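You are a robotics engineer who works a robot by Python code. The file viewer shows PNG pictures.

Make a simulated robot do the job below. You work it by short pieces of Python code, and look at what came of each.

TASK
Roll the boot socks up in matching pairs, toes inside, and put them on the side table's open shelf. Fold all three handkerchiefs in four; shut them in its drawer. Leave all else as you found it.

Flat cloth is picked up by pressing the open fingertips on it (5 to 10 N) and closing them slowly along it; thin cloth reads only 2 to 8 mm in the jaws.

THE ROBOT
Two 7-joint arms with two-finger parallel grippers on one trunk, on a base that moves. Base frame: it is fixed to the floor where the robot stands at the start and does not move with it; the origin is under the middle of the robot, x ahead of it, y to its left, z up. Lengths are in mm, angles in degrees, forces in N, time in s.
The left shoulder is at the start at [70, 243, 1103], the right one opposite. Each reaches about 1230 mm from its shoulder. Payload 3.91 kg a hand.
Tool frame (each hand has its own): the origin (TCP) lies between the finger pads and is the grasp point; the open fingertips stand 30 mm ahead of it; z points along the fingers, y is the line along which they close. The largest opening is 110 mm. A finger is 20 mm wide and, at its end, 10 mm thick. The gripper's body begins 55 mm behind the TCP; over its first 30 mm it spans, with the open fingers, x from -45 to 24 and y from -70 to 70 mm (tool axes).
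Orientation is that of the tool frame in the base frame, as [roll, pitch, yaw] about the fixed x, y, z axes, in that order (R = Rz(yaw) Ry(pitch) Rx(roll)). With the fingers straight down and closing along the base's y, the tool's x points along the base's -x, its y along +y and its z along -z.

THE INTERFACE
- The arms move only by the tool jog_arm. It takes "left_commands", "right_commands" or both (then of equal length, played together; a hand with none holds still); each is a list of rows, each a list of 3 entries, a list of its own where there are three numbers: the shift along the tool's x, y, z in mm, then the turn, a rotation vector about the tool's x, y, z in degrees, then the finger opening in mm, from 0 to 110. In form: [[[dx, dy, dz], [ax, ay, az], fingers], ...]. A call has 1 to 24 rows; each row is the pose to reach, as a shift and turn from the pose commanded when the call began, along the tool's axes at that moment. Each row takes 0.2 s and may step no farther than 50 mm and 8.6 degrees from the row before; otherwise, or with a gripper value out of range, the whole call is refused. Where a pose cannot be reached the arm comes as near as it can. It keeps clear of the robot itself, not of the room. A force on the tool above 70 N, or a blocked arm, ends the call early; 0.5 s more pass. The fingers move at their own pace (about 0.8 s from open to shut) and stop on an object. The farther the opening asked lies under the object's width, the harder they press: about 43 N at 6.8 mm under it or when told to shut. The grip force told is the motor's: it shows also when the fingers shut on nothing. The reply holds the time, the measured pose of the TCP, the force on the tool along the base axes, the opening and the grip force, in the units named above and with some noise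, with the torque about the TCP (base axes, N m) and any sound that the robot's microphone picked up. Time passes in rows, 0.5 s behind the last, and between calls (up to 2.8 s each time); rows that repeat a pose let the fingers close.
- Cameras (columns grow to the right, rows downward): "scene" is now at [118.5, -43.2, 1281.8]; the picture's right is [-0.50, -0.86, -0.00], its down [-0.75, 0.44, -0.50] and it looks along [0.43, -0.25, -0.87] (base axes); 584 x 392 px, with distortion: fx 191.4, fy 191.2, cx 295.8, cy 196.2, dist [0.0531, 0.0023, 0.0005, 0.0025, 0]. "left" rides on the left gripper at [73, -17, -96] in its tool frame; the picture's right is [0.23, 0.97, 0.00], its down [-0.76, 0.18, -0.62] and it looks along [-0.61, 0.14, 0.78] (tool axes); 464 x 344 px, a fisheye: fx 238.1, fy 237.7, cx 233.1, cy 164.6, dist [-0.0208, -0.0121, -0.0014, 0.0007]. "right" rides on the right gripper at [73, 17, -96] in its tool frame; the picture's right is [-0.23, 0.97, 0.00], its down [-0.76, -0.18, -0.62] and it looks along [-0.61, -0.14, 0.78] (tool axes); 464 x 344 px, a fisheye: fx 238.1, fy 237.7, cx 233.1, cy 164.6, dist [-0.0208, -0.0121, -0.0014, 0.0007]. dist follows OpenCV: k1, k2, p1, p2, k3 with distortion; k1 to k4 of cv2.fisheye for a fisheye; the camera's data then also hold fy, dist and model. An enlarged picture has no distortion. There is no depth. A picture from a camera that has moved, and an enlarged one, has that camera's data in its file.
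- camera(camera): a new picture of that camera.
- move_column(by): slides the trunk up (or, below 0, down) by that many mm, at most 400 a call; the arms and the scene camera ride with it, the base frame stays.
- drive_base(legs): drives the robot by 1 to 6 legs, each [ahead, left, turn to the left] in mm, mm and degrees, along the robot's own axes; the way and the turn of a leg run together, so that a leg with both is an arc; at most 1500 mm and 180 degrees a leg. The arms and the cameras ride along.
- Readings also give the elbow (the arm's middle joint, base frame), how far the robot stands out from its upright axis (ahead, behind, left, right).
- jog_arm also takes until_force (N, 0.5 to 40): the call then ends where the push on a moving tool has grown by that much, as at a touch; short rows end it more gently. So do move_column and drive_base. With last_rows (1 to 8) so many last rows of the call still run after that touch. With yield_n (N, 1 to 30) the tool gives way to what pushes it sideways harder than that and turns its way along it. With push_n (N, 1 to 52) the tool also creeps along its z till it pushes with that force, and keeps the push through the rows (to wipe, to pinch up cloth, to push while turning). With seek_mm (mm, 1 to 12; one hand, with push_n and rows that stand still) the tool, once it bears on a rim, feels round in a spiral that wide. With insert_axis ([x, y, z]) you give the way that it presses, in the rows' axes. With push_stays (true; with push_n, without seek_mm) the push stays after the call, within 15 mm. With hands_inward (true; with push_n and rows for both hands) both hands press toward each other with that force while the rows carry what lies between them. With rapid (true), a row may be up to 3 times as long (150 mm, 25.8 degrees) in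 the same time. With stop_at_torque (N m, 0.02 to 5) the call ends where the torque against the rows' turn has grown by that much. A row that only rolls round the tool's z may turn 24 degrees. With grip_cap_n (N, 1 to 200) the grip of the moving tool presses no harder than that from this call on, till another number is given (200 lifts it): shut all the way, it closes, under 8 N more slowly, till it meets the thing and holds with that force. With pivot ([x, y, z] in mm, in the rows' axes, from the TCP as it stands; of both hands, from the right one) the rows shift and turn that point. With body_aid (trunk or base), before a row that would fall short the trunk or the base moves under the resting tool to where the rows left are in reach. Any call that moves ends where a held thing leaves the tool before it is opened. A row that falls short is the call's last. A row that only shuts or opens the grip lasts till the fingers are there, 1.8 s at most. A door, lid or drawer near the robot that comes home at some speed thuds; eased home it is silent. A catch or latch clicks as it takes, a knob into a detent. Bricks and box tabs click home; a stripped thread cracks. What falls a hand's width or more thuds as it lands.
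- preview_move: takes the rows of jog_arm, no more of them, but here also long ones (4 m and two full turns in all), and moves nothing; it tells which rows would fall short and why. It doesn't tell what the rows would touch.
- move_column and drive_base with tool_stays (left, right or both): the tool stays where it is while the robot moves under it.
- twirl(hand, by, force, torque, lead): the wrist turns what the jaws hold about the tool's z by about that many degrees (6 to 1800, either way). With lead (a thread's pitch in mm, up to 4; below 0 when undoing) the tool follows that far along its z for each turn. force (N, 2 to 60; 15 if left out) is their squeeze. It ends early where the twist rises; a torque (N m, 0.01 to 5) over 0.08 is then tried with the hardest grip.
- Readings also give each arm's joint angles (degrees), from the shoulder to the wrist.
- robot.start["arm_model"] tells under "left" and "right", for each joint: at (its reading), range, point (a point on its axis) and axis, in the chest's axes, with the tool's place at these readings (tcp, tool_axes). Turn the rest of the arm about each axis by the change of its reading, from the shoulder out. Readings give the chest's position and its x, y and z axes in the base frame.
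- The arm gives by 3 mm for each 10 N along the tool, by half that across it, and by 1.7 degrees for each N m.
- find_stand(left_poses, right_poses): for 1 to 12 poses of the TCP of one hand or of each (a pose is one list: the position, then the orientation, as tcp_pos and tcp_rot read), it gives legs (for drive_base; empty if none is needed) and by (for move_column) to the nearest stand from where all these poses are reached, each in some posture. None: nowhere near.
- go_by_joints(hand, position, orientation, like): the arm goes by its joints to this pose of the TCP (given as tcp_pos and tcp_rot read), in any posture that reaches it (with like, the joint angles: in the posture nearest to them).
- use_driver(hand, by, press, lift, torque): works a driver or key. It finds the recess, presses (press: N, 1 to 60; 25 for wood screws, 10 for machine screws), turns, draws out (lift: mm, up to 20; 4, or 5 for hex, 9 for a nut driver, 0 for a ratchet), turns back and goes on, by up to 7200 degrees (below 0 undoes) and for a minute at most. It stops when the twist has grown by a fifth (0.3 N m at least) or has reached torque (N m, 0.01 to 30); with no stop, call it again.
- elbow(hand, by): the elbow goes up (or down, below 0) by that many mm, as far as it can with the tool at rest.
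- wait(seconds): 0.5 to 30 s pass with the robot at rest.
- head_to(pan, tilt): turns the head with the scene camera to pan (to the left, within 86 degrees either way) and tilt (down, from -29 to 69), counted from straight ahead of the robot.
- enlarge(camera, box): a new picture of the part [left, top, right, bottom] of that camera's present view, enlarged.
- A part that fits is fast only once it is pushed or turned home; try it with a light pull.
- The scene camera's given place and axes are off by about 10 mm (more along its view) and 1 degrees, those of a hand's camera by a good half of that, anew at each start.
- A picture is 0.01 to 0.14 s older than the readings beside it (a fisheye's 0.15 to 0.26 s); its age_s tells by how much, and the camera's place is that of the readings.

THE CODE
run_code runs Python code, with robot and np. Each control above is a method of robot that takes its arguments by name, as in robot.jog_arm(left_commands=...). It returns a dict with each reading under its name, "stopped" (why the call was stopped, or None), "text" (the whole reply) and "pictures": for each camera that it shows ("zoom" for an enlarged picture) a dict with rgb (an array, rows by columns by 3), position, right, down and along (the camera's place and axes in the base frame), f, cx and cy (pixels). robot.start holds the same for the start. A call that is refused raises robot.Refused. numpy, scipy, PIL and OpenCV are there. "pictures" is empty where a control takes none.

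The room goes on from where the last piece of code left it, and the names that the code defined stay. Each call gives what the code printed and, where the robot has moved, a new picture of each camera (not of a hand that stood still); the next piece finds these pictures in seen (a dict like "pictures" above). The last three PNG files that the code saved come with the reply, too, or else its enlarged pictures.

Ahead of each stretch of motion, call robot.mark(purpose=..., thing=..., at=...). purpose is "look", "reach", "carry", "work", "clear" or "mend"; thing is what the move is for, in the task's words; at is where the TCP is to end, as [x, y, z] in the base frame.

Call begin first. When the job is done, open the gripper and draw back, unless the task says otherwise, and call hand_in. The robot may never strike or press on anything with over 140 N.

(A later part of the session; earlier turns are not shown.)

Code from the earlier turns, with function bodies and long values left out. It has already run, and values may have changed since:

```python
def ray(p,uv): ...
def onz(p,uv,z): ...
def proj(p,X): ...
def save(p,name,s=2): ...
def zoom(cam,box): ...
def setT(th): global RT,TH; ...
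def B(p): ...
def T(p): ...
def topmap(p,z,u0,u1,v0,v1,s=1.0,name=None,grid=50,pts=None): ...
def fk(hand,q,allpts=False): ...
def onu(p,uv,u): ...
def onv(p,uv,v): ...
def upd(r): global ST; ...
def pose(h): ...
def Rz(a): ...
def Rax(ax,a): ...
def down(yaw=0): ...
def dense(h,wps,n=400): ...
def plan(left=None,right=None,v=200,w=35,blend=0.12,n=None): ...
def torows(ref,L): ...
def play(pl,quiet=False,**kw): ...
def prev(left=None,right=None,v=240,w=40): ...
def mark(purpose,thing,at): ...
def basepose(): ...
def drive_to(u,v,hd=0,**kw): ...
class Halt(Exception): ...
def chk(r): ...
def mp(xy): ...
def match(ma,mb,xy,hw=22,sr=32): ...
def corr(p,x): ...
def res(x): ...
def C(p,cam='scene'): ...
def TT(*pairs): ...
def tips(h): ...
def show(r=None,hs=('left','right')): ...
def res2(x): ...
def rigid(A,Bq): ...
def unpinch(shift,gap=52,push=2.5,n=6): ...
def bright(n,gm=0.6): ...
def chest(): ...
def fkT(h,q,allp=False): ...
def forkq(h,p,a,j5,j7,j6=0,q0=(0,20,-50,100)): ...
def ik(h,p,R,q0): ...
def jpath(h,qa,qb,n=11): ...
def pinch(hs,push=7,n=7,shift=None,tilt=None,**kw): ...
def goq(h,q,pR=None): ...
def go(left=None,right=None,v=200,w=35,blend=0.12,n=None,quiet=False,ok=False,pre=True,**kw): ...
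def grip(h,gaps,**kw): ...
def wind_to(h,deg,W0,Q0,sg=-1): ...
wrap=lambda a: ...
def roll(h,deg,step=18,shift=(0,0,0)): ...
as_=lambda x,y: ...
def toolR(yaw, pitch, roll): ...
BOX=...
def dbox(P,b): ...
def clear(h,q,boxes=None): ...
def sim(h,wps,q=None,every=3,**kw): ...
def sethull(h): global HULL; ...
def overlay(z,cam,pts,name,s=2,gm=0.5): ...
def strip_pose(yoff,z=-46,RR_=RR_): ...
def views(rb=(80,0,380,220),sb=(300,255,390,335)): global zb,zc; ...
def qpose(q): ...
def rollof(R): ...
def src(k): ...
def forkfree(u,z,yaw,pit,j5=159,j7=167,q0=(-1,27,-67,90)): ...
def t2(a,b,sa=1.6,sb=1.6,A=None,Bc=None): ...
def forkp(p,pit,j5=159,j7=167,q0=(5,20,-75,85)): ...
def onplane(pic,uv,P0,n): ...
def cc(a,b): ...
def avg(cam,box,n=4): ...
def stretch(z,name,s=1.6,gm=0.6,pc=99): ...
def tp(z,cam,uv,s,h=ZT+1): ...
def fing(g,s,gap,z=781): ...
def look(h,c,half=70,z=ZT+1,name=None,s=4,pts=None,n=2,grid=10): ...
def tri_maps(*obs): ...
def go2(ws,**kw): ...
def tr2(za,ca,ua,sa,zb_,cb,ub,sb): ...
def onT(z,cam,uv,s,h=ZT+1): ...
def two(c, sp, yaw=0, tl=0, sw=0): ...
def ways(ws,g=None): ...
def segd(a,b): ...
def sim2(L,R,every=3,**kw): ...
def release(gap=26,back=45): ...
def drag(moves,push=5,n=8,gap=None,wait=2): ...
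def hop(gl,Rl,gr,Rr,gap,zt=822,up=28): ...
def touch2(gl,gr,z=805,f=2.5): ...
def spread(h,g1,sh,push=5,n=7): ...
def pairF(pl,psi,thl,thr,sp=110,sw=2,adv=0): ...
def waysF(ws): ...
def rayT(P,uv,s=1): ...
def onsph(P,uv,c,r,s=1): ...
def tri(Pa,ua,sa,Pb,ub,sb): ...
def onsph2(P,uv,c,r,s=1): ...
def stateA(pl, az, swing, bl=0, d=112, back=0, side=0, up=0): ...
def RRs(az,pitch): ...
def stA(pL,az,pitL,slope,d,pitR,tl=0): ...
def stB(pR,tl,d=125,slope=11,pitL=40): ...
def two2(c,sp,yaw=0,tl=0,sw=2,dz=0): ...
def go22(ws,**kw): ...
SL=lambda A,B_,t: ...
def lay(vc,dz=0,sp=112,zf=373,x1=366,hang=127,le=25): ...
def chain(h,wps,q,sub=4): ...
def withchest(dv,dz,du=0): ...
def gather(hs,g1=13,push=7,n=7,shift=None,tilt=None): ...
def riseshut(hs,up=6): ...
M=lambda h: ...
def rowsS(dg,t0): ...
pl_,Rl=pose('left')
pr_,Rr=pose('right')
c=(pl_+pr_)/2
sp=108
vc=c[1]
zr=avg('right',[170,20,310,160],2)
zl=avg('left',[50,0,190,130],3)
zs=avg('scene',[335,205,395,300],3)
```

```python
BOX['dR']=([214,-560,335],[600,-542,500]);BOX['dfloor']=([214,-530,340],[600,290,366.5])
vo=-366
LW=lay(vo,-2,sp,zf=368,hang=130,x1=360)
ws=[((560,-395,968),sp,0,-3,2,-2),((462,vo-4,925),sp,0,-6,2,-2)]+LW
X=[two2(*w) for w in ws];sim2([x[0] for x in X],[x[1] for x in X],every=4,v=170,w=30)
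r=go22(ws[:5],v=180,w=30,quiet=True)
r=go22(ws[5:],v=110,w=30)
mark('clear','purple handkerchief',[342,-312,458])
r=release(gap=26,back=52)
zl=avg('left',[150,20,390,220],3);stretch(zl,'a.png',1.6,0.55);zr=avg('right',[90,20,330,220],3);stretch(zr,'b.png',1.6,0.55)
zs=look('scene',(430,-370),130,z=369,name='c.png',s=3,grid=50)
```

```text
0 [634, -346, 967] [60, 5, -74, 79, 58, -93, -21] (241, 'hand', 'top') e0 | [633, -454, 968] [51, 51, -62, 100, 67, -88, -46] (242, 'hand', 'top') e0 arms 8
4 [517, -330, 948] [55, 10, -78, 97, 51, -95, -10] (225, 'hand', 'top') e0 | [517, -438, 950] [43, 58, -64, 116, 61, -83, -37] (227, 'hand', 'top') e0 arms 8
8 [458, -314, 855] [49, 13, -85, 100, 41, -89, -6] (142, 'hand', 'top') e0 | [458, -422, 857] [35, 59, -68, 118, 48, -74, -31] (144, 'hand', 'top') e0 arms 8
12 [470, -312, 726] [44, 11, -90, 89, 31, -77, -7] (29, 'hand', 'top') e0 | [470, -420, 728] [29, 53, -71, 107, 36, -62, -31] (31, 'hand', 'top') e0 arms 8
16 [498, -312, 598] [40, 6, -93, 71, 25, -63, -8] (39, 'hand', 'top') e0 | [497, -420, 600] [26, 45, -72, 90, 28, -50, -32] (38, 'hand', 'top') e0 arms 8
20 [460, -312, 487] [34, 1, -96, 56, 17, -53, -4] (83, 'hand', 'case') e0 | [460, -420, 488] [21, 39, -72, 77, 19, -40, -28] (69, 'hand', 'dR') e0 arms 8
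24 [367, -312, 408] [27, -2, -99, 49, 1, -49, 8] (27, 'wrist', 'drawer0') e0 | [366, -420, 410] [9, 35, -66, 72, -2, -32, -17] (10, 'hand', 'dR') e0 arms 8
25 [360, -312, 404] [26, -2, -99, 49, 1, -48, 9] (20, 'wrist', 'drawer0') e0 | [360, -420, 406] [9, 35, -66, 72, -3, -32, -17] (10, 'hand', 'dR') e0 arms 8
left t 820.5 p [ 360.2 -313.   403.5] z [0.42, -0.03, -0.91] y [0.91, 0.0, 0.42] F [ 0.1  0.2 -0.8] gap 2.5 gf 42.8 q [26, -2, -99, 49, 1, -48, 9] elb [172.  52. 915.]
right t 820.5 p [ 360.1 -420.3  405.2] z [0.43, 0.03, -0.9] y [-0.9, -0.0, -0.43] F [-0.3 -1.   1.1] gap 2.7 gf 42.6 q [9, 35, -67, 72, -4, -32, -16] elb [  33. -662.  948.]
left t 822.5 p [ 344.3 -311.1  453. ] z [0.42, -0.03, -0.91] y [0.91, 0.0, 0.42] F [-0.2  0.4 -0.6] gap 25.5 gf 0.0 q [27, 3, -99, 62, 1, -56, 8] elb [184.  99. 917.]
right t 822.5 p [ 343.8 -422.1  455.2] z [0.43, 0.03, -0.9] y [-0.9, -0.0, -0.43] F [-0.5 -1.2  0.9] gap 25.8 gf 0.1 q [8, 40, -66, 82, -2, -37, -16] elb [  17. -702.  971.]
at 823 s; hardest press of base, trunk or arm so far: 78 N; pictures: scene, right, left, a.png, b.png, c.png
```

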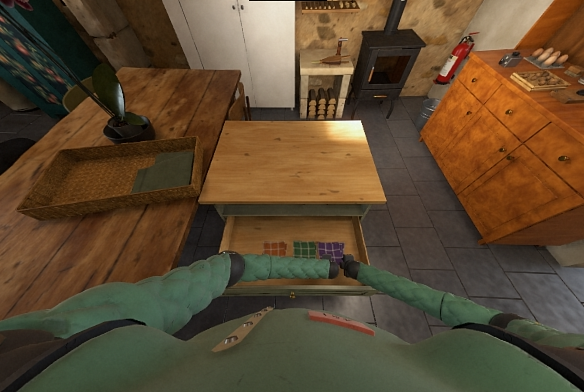

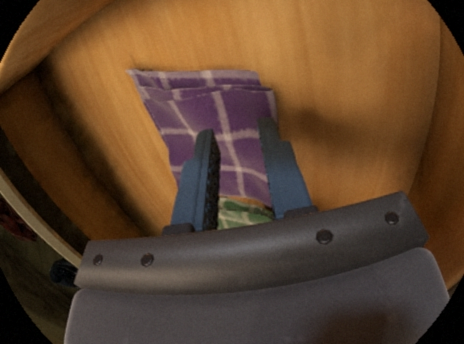

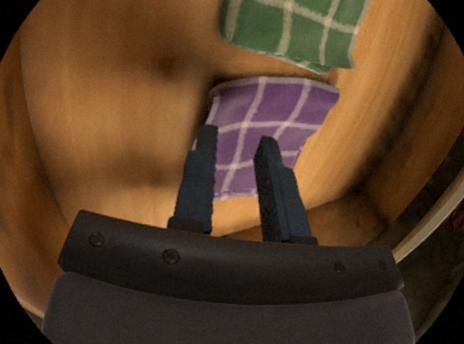

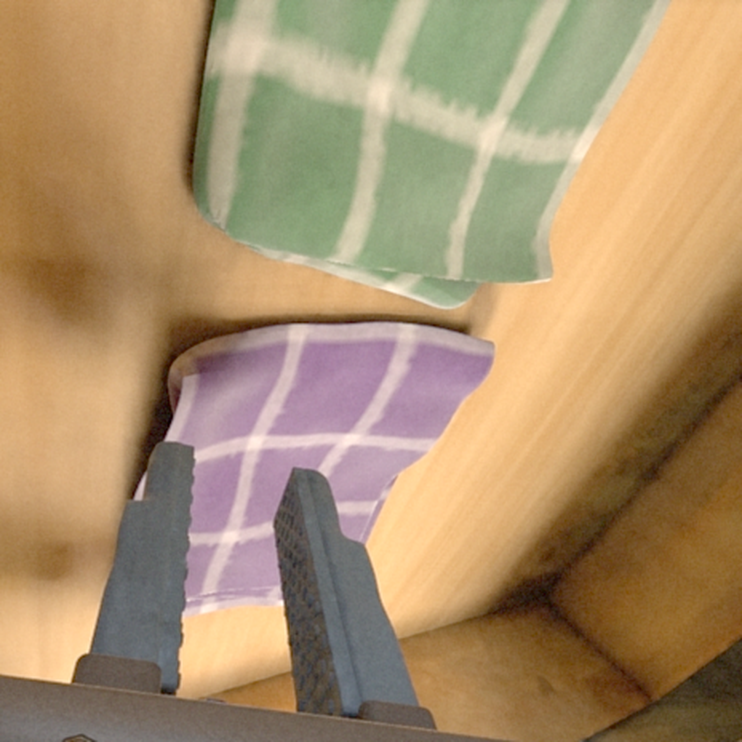

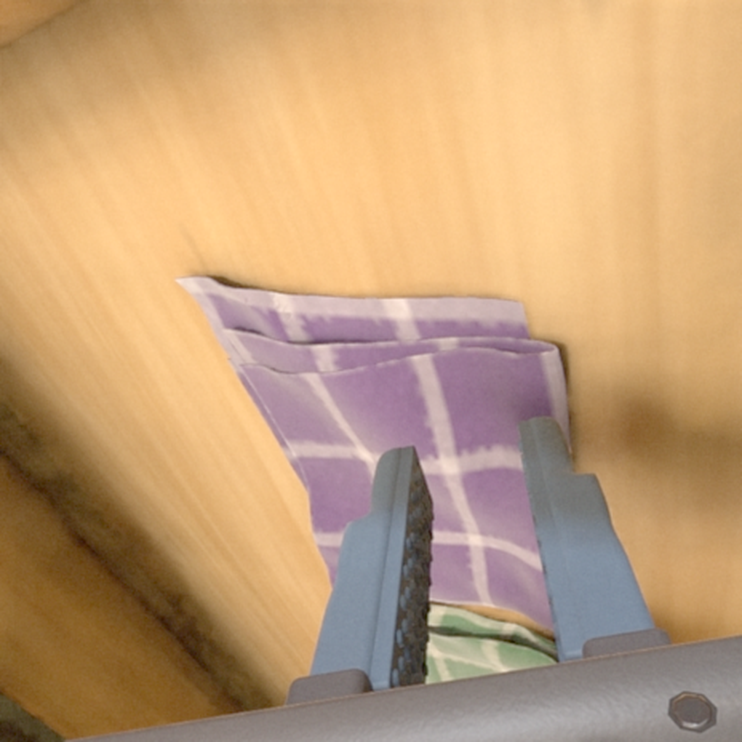

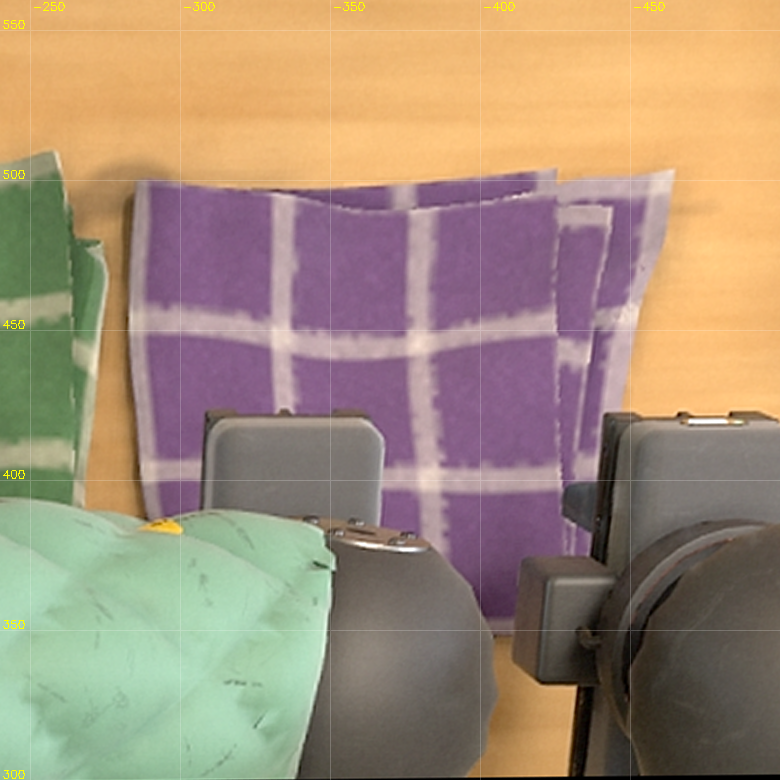

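```python
pl_,Rl=pose('left');pr_,Rr=pose('right')
Rk=toolR(0,48,180);pk=np.array([150.7,-123.3,479.])
L=[(pl_+[5,10,70],Rl,30),(np.array([350,-200,690.]),Rax([0,1,0],-18)@down(-90),45),(np.array([350,-40,830.]),Rax([0,1,0],-15)@down(-90),60),(np.array([340,20,870.]),Rax([0,1,0],-15)@down(-90),60),(np.array([340,20,870.]),Rax([0,1,0],-15)@down(-90),60)]
R=[(pr_+[3,3,70],Rr,30),(np.array([320,-370,635.]),SL(Rr,Rk,0.3),45),(np.array([200,-240,635.]),SL(Rr,Rk,0.75),55),(np.array([118,-140,565.]),Rk,55),(pk+[-24,0,32],Rk,55)]
sim2(L,R,every=3,v=200,w=38)
mark('reach','drawer knob',pk)
r=go(L,R,v=200,w=38)
zr2=avg('right',[170,60,310,200],3);stretch(zr2,'b.png',1.6,0.6)
zs=look('scene',(430,-190),290,z=369,name='c.png',s=1.7,grid=50)
```

```text
0 [345, -310, 462] [28, 4, -99, 63, 2, -57, 8] (25, 'hand', 'drawer0') e0 | [344, -422, 464] [8, 41, -67, 83, -2, -38, -16] (24, 'hand', 'drawer0') e0 arms 12
3 [349, -279, 559] [32, 12, -97, 82, 7, -68, 5] (63, 'hand', 'drawer0') e0 | [341, -408, 549] [6, 46, -64, 96, 0, -45, -12] (45, 'hand', 'drawer0') e0 arms 31
6 [350, -219, 657] [36, 21, -95, 99, 14, -77, 2] (153, 'hand', 'drawer0') e0 | [325, -379, 613] [0, 46, -57, 106, -3, -49, 1] (85, 'hand', 'drawer0') e0 arms 70
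9 [350, -143, 740] [39, 30, -93, 112, 20, -81, 0] (154, 'hand', 'top') e0 | [277, -324, 635] [-11, 40, -49, 111, -14, -52, 19] (103, 'hand', 'drawer0') e0 arms 128
12 [350, -59, 813] [42, 41, -91, 123, 26, -83, -3] (181, 'hand', 'top') e0 | [213, -254, 633] [-22, 30, -44, 112, -29, -52, 37] (113, 'hand', 'drawer0') e0 arms 210
15 [344, -3, 855] [44, 48, -90, 129, 29, -82, -5] (212, 'hand', 'top') e0 | [149, -178, 592] [-30, 17, -41, 104, -47, -46, 58] (110, 'hand', 'drawer0') e0 arms 285
18 [340, 20, 870] [45, 51, -90, 131, 30, -81, -6] (225, 'hand', 'top') e0 | [125, -126, 520] [-30, 8, -40, 91, -61, -41, 76] (77, 'hand', 'drawer0') e0 arms 342
19 [340, 20, 870] [45, 51, -90, 131, 30, -81, -6] (225, 'hand', 'top') e0 | [127, -123, 511] [-29, 8, -40, 89, -62, -40, 77] (70, 'hand', 'drawer0') e0 arms 345
left t 827.6 p [339.   22.  868.2] z [0.26, -0.01, -0.96] y [0.96, -0.0, 0.26] F [-0.3  0.2 -0.5] gap 58.5 gf 0.0 q [44, 52, -90, 131, 30, -81, -6] elb [ 194.  505. 1141.]
right t 827.6 p [ 127.7 -122.4  509.6] z [0.67, -0.01, -0.74] y [0.0, 1.0, -0.0] F [-0.2 -0.8  1.2] gap 54.7 gf 0.1 q [-26, 11, -45, 89, -60, -44, 81] elb [-268. -459.  910.]
at 828 s; hardest press of base, trunk or arm so far: 78 N; pictures: scene, right, left, b.png, c.png
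```

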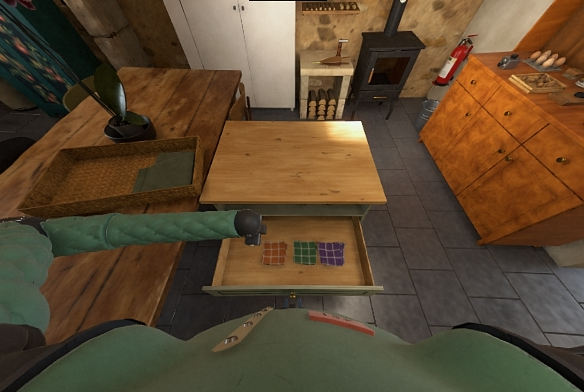

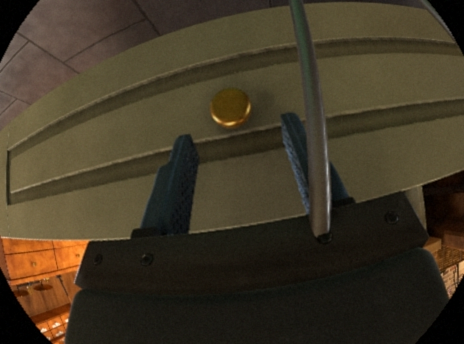

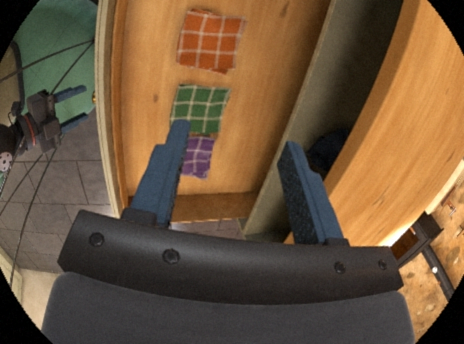

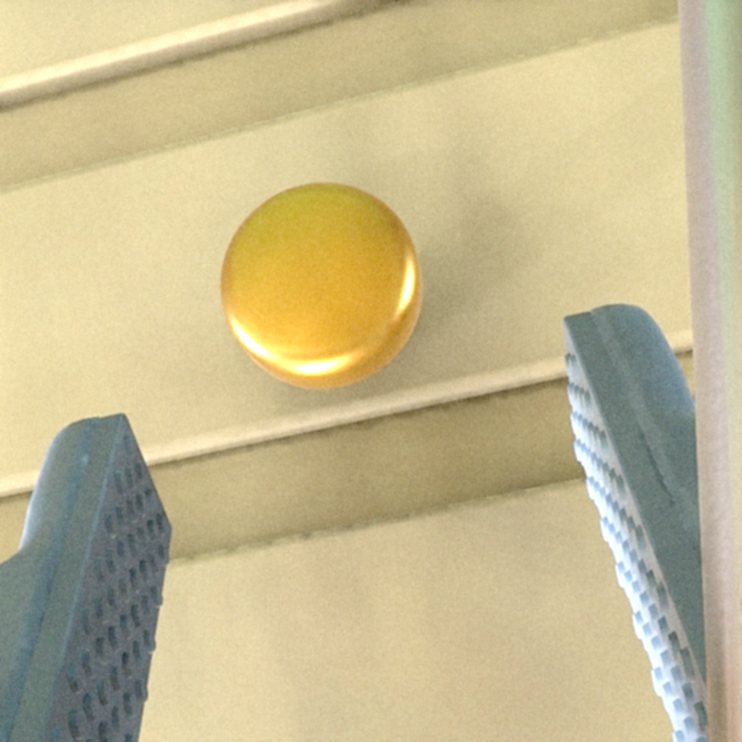

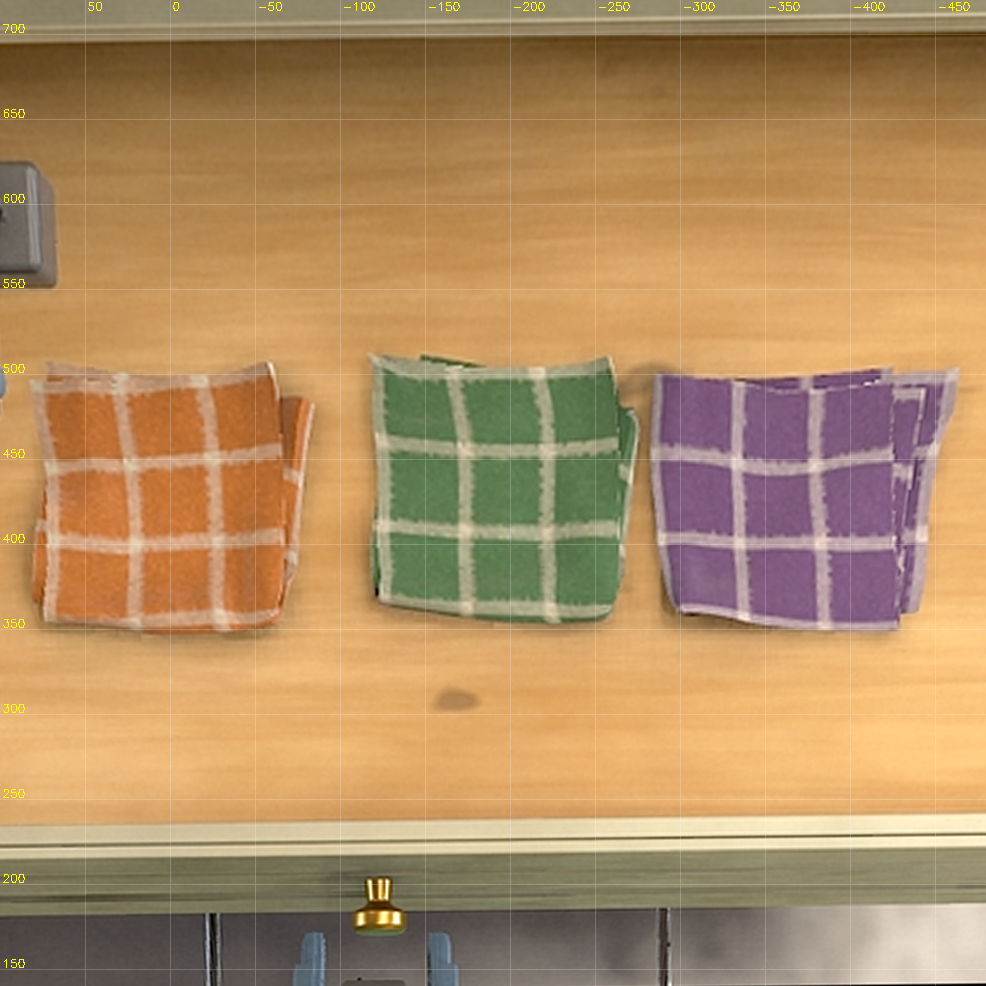

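```python
print(pose('right'))
print(pk, Rk)
```

```text
(array([ 127.7, -122.4,  509.6]), array([[-0.7,  0. ,  0.7],
       [ 0. ,  1. , -0. ],
       [-0.7, -0. , -0.7]]))
[ 150.7 -123.3  479. ] [[-0.7 -0.   0.7]
 [-0.   1.   0. ]
 [-0.7 -0.  -0.7]]
at 828 s; hardest press of base, trunk or arm so far: 78 N; pictures: none, as the robot has not moved
```

```python
mark('reach','drawer knob',pk)
r=go(right=[(pk,Rk,46)],v=80,until_force=8,ok=True)
zr2=avg('right',[132,150,332,330],3)
stretch(zr2,'k.png',1.6)
print(pose('right'))
```

```text
right t 829.7 p [ 151.  -123.4  478.5] z [0.67, -0.0, -0.74] y [0.0, 1.0, 0.0] F [-0.3 -0.8  1.1] gap 45.6 gf 0.2 q [-23, 10, -44, 83, -61, -42, 83] elb [-244. -446.  898.]
(array([ 151. , -123.4,  478.5]), array([[-0.7,  0. ,  0.7],
       [ 0. ,  1. , -0. ],
       [-0.7,  0. , -0.7]]))
at 830 s; hardest press of base, trunk or arm so far: 78 N; pictures: scene, right, k.png
```

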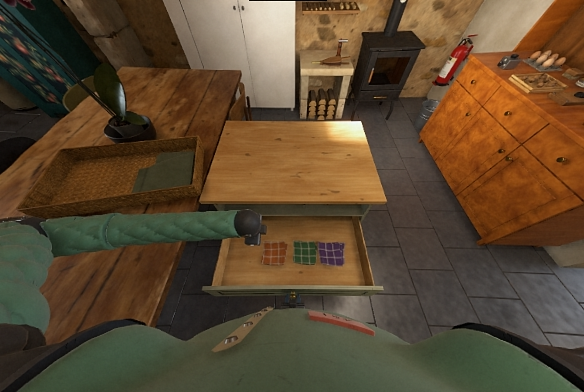

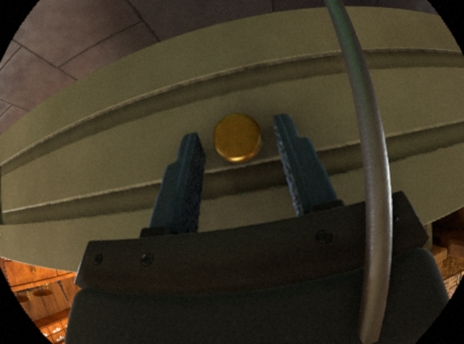

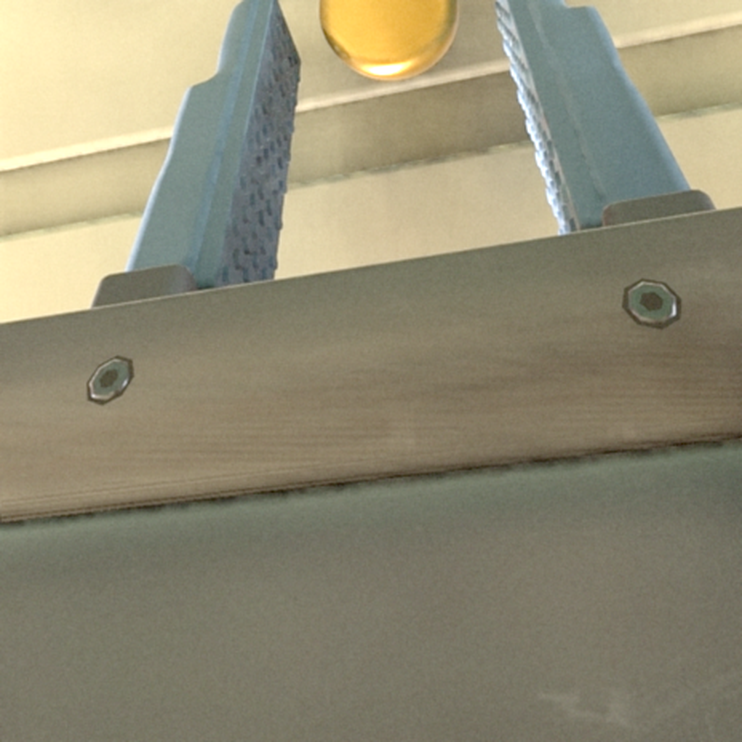

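```python
r=grip('right',[34,0,0,0])
p,R=pose('right')
print(sim('right',[(np.array([350,-120.8,478.6]),Rk,0),(np.array([550,-118.3,478.3]),Rk,0)]))
```

```text
left t 830.8 p [339.3  22.  868.3] z [0.26, -0.01, -0.96] y [0.96, -0.0, 0.26] F [-0.2  0.1 -0.6] gap 58.5 gf 0.0 q [44, 52, -90, 131, 30, -81, -6] elb [ 194.  505. 1141.]
right t 830.8 p [ 150.5 -123.8  478.7] z [0.67, -0.0, -0.74] y [0.01, 1.0, -0.0] F [ 1.3 -0.8  1.3] gap 29.5 gf 43.1 q [-23, 10, -44, 83, -61, -42, 83] elb [-244. -446.  898.]
0 [ 161. -124.  479.] [-22, 10, -44, 83, -59, -42, 82] elb [-236. -441.  898.] [(24, 'hand', 'drawer0'), (109, 'wrist', 'drawer0')] err 0.0
3 [ 270. -122.  479.] [-14, 8, -43, 79, -50, -41, 75] elb [-160. -427.  875.] [(-5, 'hand', 'drawer0'), (30, 'wrist', 'drawer0')] err 0.0
6 [ 390. -120.  479.] [-4, 6, -42, 72, -41, -40, 69] elb [ -66. -408.  864.] [(26, 'hand', 'drawer0'), (37, 'wrist', 'drawer0')] err 0.0
9 [ 510. -119.  478.] [7, 3, -41, 61, -35, -37, 66] elb [  36. -378.  870.] [(85, 'hand', 'case'), (104, 'fore', 'drawer0')] err 0.0
11 [ 550. -118.  478.] [11, 1, -41, 56, -34, -35, 66] elb [  72. -365.  878.] [(45, 'hand', 'case'), (115, 'hand', 'dfloor')] err 0.0
[ 10.7   1.4 -40.5  55.8 -33.9 -35.   65.9]
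at 831 s; hardest press of base, trunk or arm so far: 78 N; pictures: scene, right
```

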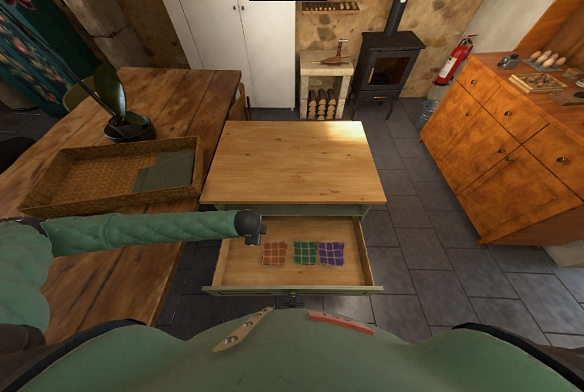

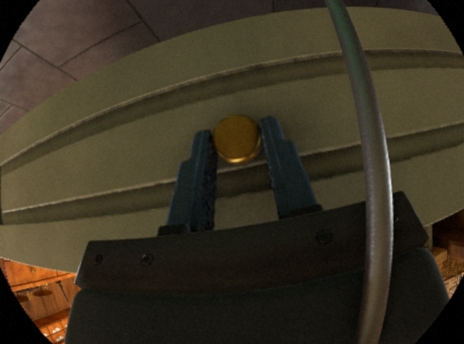

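```python
mark('work','drawer',[545,-118.3,478.3])
r=go(right=[(np.array([510,-118.8,478.4]),Rk,0)],v=120,yield_n=8,ok=True)
print(r['text'][:900])
```

```text
right t 834.6 p [ 508.8 -118.5  478.2] z [0.67, -0.03, -0.75] y [0.01, 1.0, -0.02] F [-2.8 -5.9  7. ] gap 29.5 gf 43.0 q [5, 0, -36, 62, -38, -37, 63] elb [  18. -363.  866.]
t: 834.6
left_tcp_pos: [322.7, -107.3, 868.3]
left_tcp_rot: [164.7, 0.3, 67.7]
left_force: [-0.2, 0.1, -0.6]
left_moment: [-0.03, -0.05, -0.02]
left_finger_gap: 58.5
left_gripper_force: 0.1
left_joint angles: [44.1, 51.5, -89.5, 131.6, 29.3, -81.2, -5.5]
left_elbow: [370.0, 395.0, 1141.0]
right_tcp_pos: [426.8, -301.2, 478.2]
right_tcp_rot: [-178.1, 41.7, 158.5]
right_force: [-4.8, -4.4, 7.0]
right_moment: [0.09, 0.11, -0.02]
right_finger_gap: 29.5
right_gripper_force: 43.0
right_joint angles: [4.9, 0.5, -36.3, 61.5, -38.1, -37.1, 62.6]
right_elbow: [-120.0, -343.0, 866.0]
right joints allow a turn about the tool's z of: [40.0, -310.0]
trunk travel left (down, up): [-848.0, 92.0]
robot x, y, heading: [-167.9, -80.4, -21.9]
stands out: [660.0, 270.0, 720.0, 320.0]
chest position: [-162.7, -79.5, 1402.1]
chest axes: [[0.9278, -0.3731, -0.0054], [0.373, 0.9278, -0.0025], [0.0059, 0.0003, 1.
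at 835 s; hardest press of base, trunk or arm so far: 78 N; pictures: scene, right
```

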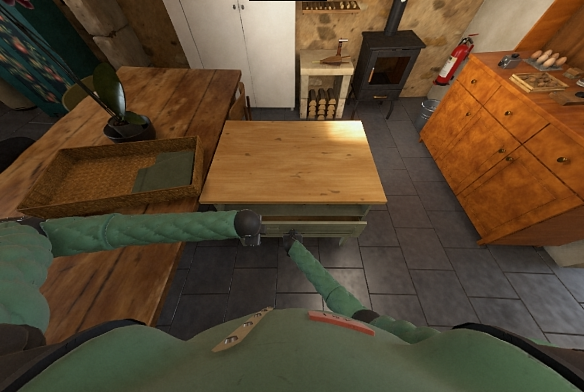

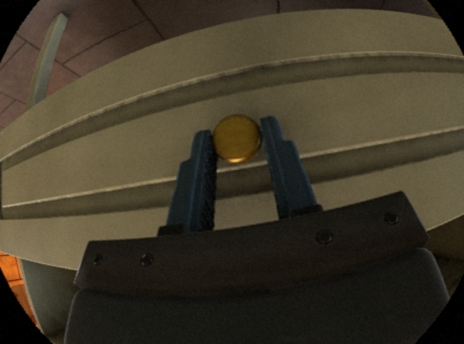

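```python
p,R=pose('right')
r=go(right=[(np.array([552,-118.6,478.6]),R,0)],v=25,until_force=12,ok=True)
print(r['stopped']); print(r['text'][-400:])
```

```text
STOPPED: stopped in row 11 (right hand): the force on the tool changed by as much as was asked; the commanded pose now lies on the row's line, as far along as the tool got
  >> heard: thud
right t 837.2 p [ 544.  -117.9  478.1] z [0.66, -0.03, -0.75] y [0.01, 1.0, -0.03] F [-1.2 -4.2  3.8] gap 29.5 gf 42.9 q [8, -1, -35, 57, -37, -36, 62] elb [  50. -351.  872.]
stopped in row 11 (right hand): the force on the tool changed by as much as was asked; the commanded pose now lies on the row's line, as far along as the tool got
.0]
chest position: [-161.4, -79.6, 1402.2]
chest axes: [[0.9278, -0.373, -0.0062], [0.373, 0.9278, -0.0027], [0.0067, 0.0002, 1.0]]
head pan, tilt: [0.1, 54.9]
heard: thud
hardest press of base, trunk or arm so far: 78 N
stops so far: 2
stopped in row 11 (right hand): the force on the tool changed by as much as was asked; the commanded pose now lies on the row's line, as far along as the tool got
at 837 s; hardest press of base, trunk or arm so far: 78 N; pictures: scene, right
```

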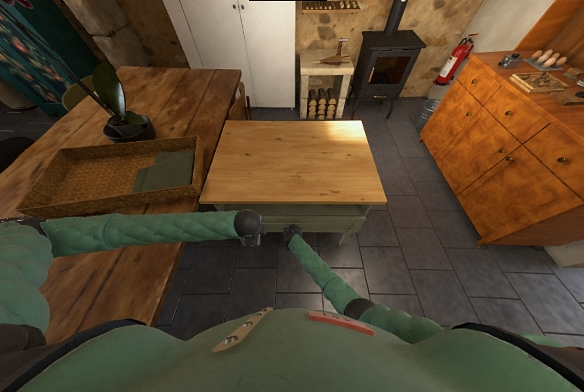

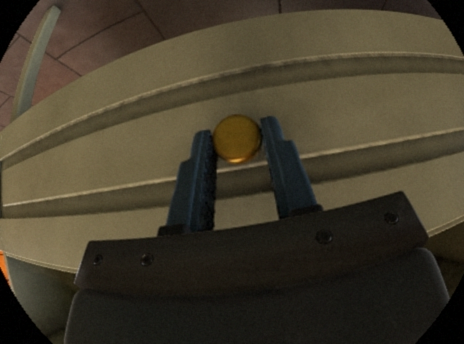

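```python
p,R=pose('right')
pe=np.array([360,-150,660.])
wps=[(p-R[:,2]*45,R,60),(pe,Rk,70)]
print(sim('right',wps))
mark('clear','drawer',pe)
r=grip('right',[55,55])
r=go(right=wps,v=180)
z=avg('right',[60,60,410,300],3);stretch(z,'fin_r.png',1.3)
z=avg('scene',[190,170,400,270],3);stretch(z,'fin_s.png',1.3)
```

```text
0 [ 541. -118.  482.] [8, -1, -35, 58, -37, -36, 62] elb [  50. -348.  873.] [(53, 'hand', 'case'), (119, 'hand', 'dfloor')] err 0.0
3 [ 493. -121.  531.] [1, 3, -36, 73, -33, -43, 57] elb [ -11. -383.  864.] [(113, 'hand', 'case'), (129, 'fore', 'drawer0')] err 0.0
6 [ 413. -138.  609.] [-8, 9, -37, 93, -30, -51, 52] elb [ -98. -436.  868.] [(87, 'hand', 'drawer0'), (157, 'hand', 'top')] err 0.0
9 [ 360. -150.  660.] [-13, 12, -38, 103, -30, -55, 51] elb [-149. -465.  879.] [(122, 'hand', 'drawer0'), (196, 'hand', 'top')] err 0.0
[-13.4  11.9 -37.9 103.5 -30.3 -54.9  50.9]
left t 838.2 p [339.   22.  868.3] z [0.26, -0.01, -0.96] y [0.96, -0.0, 0.26] F [-0.4  0.3 -0.6] gap 58.5 gf 0.0 q [44, 52, -90, 132, 29, -81, -5] elb [ 194.  505. 1140.]
right t 838.2 p [ 543.9 -116.5  478.3] z [0.66, -0.03, -0.75] y [0.01, 1.0, -0.03] F [-0.3 -0.8  1.1] gap 55.4 gf 0.0 q [8, -1, -35, 57, -37, -36, 62] elb [  49. -350.  872.]
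right t 840.8 p [ 360.  -150.9  659.6] z [0.67, 0.0, -0.74] y [-0.0, 1.0, 0.0] F [-0.2 -0.9  1. ] gap 69.4 gf 0.1 q [-14, 12, -38, 104, -31, -55, 51] elb [-154. -467.  876.]
at 841 s; hardest press of base, trunk or arm so far: 78 N; pictures: scene, right, fin_r.png, fin_s.png
```

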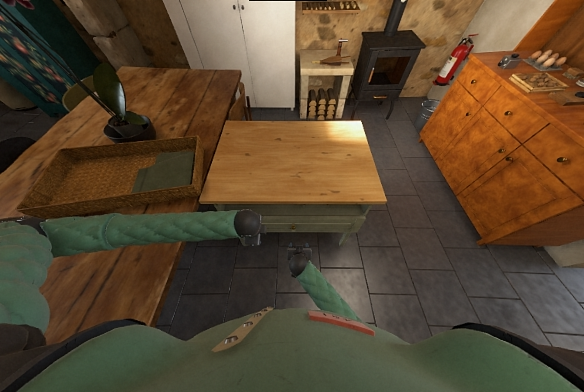

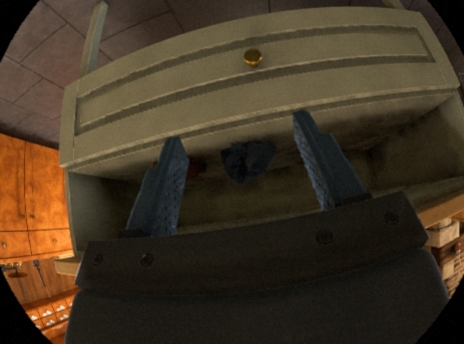

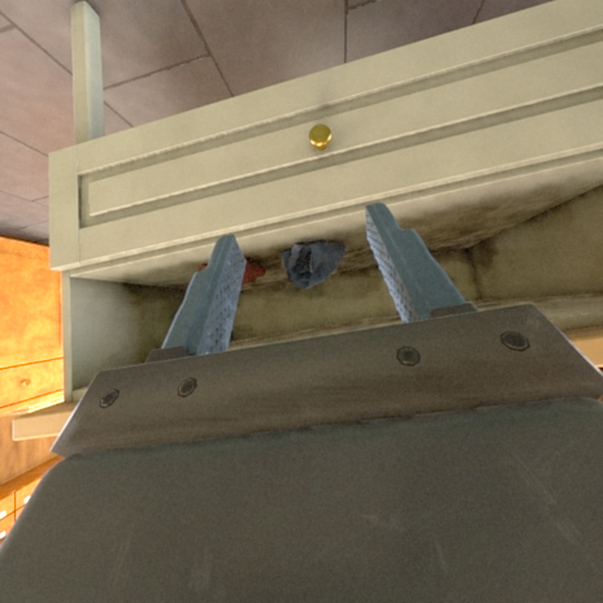

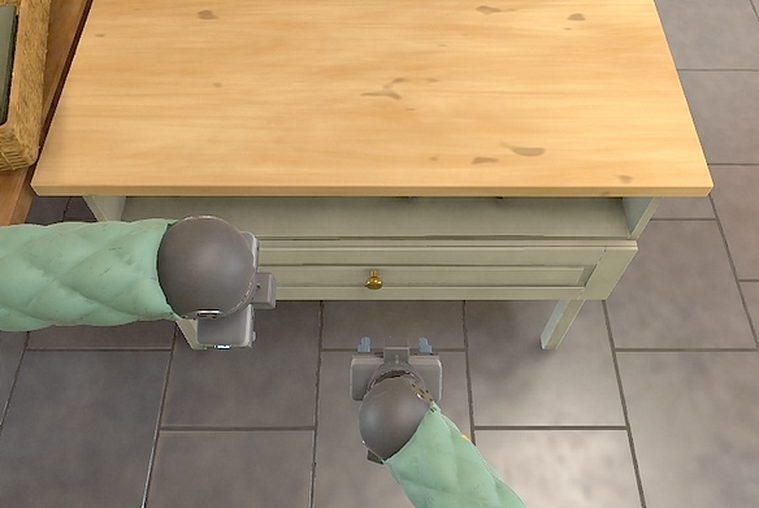

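```python
z=avg('right',[150,120,300,210],6);a=dict(z);a['rgb']=z['rgb'][::-1,::-1];stretch(a,'fin_socks.png',1.4,0.5)
z=avg('scene',[10,120,220,230],4);stretch(z,'fin_basket.png',1.4,0.7)
```

```text
at 841 s; hardest press of base, trunk or arm so far: 78 N; pictures: fin_socks.png, fin_basket.png
```

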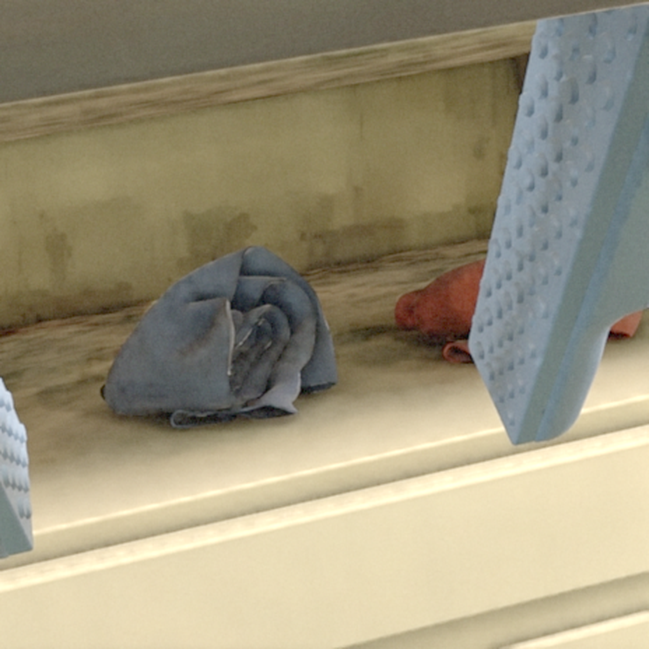

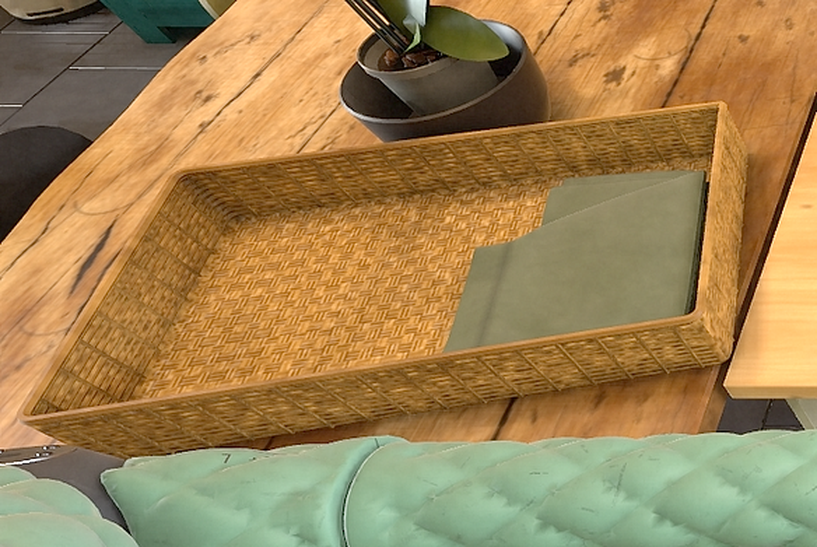

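Request:
hand_in()

```text
Handed in.
```

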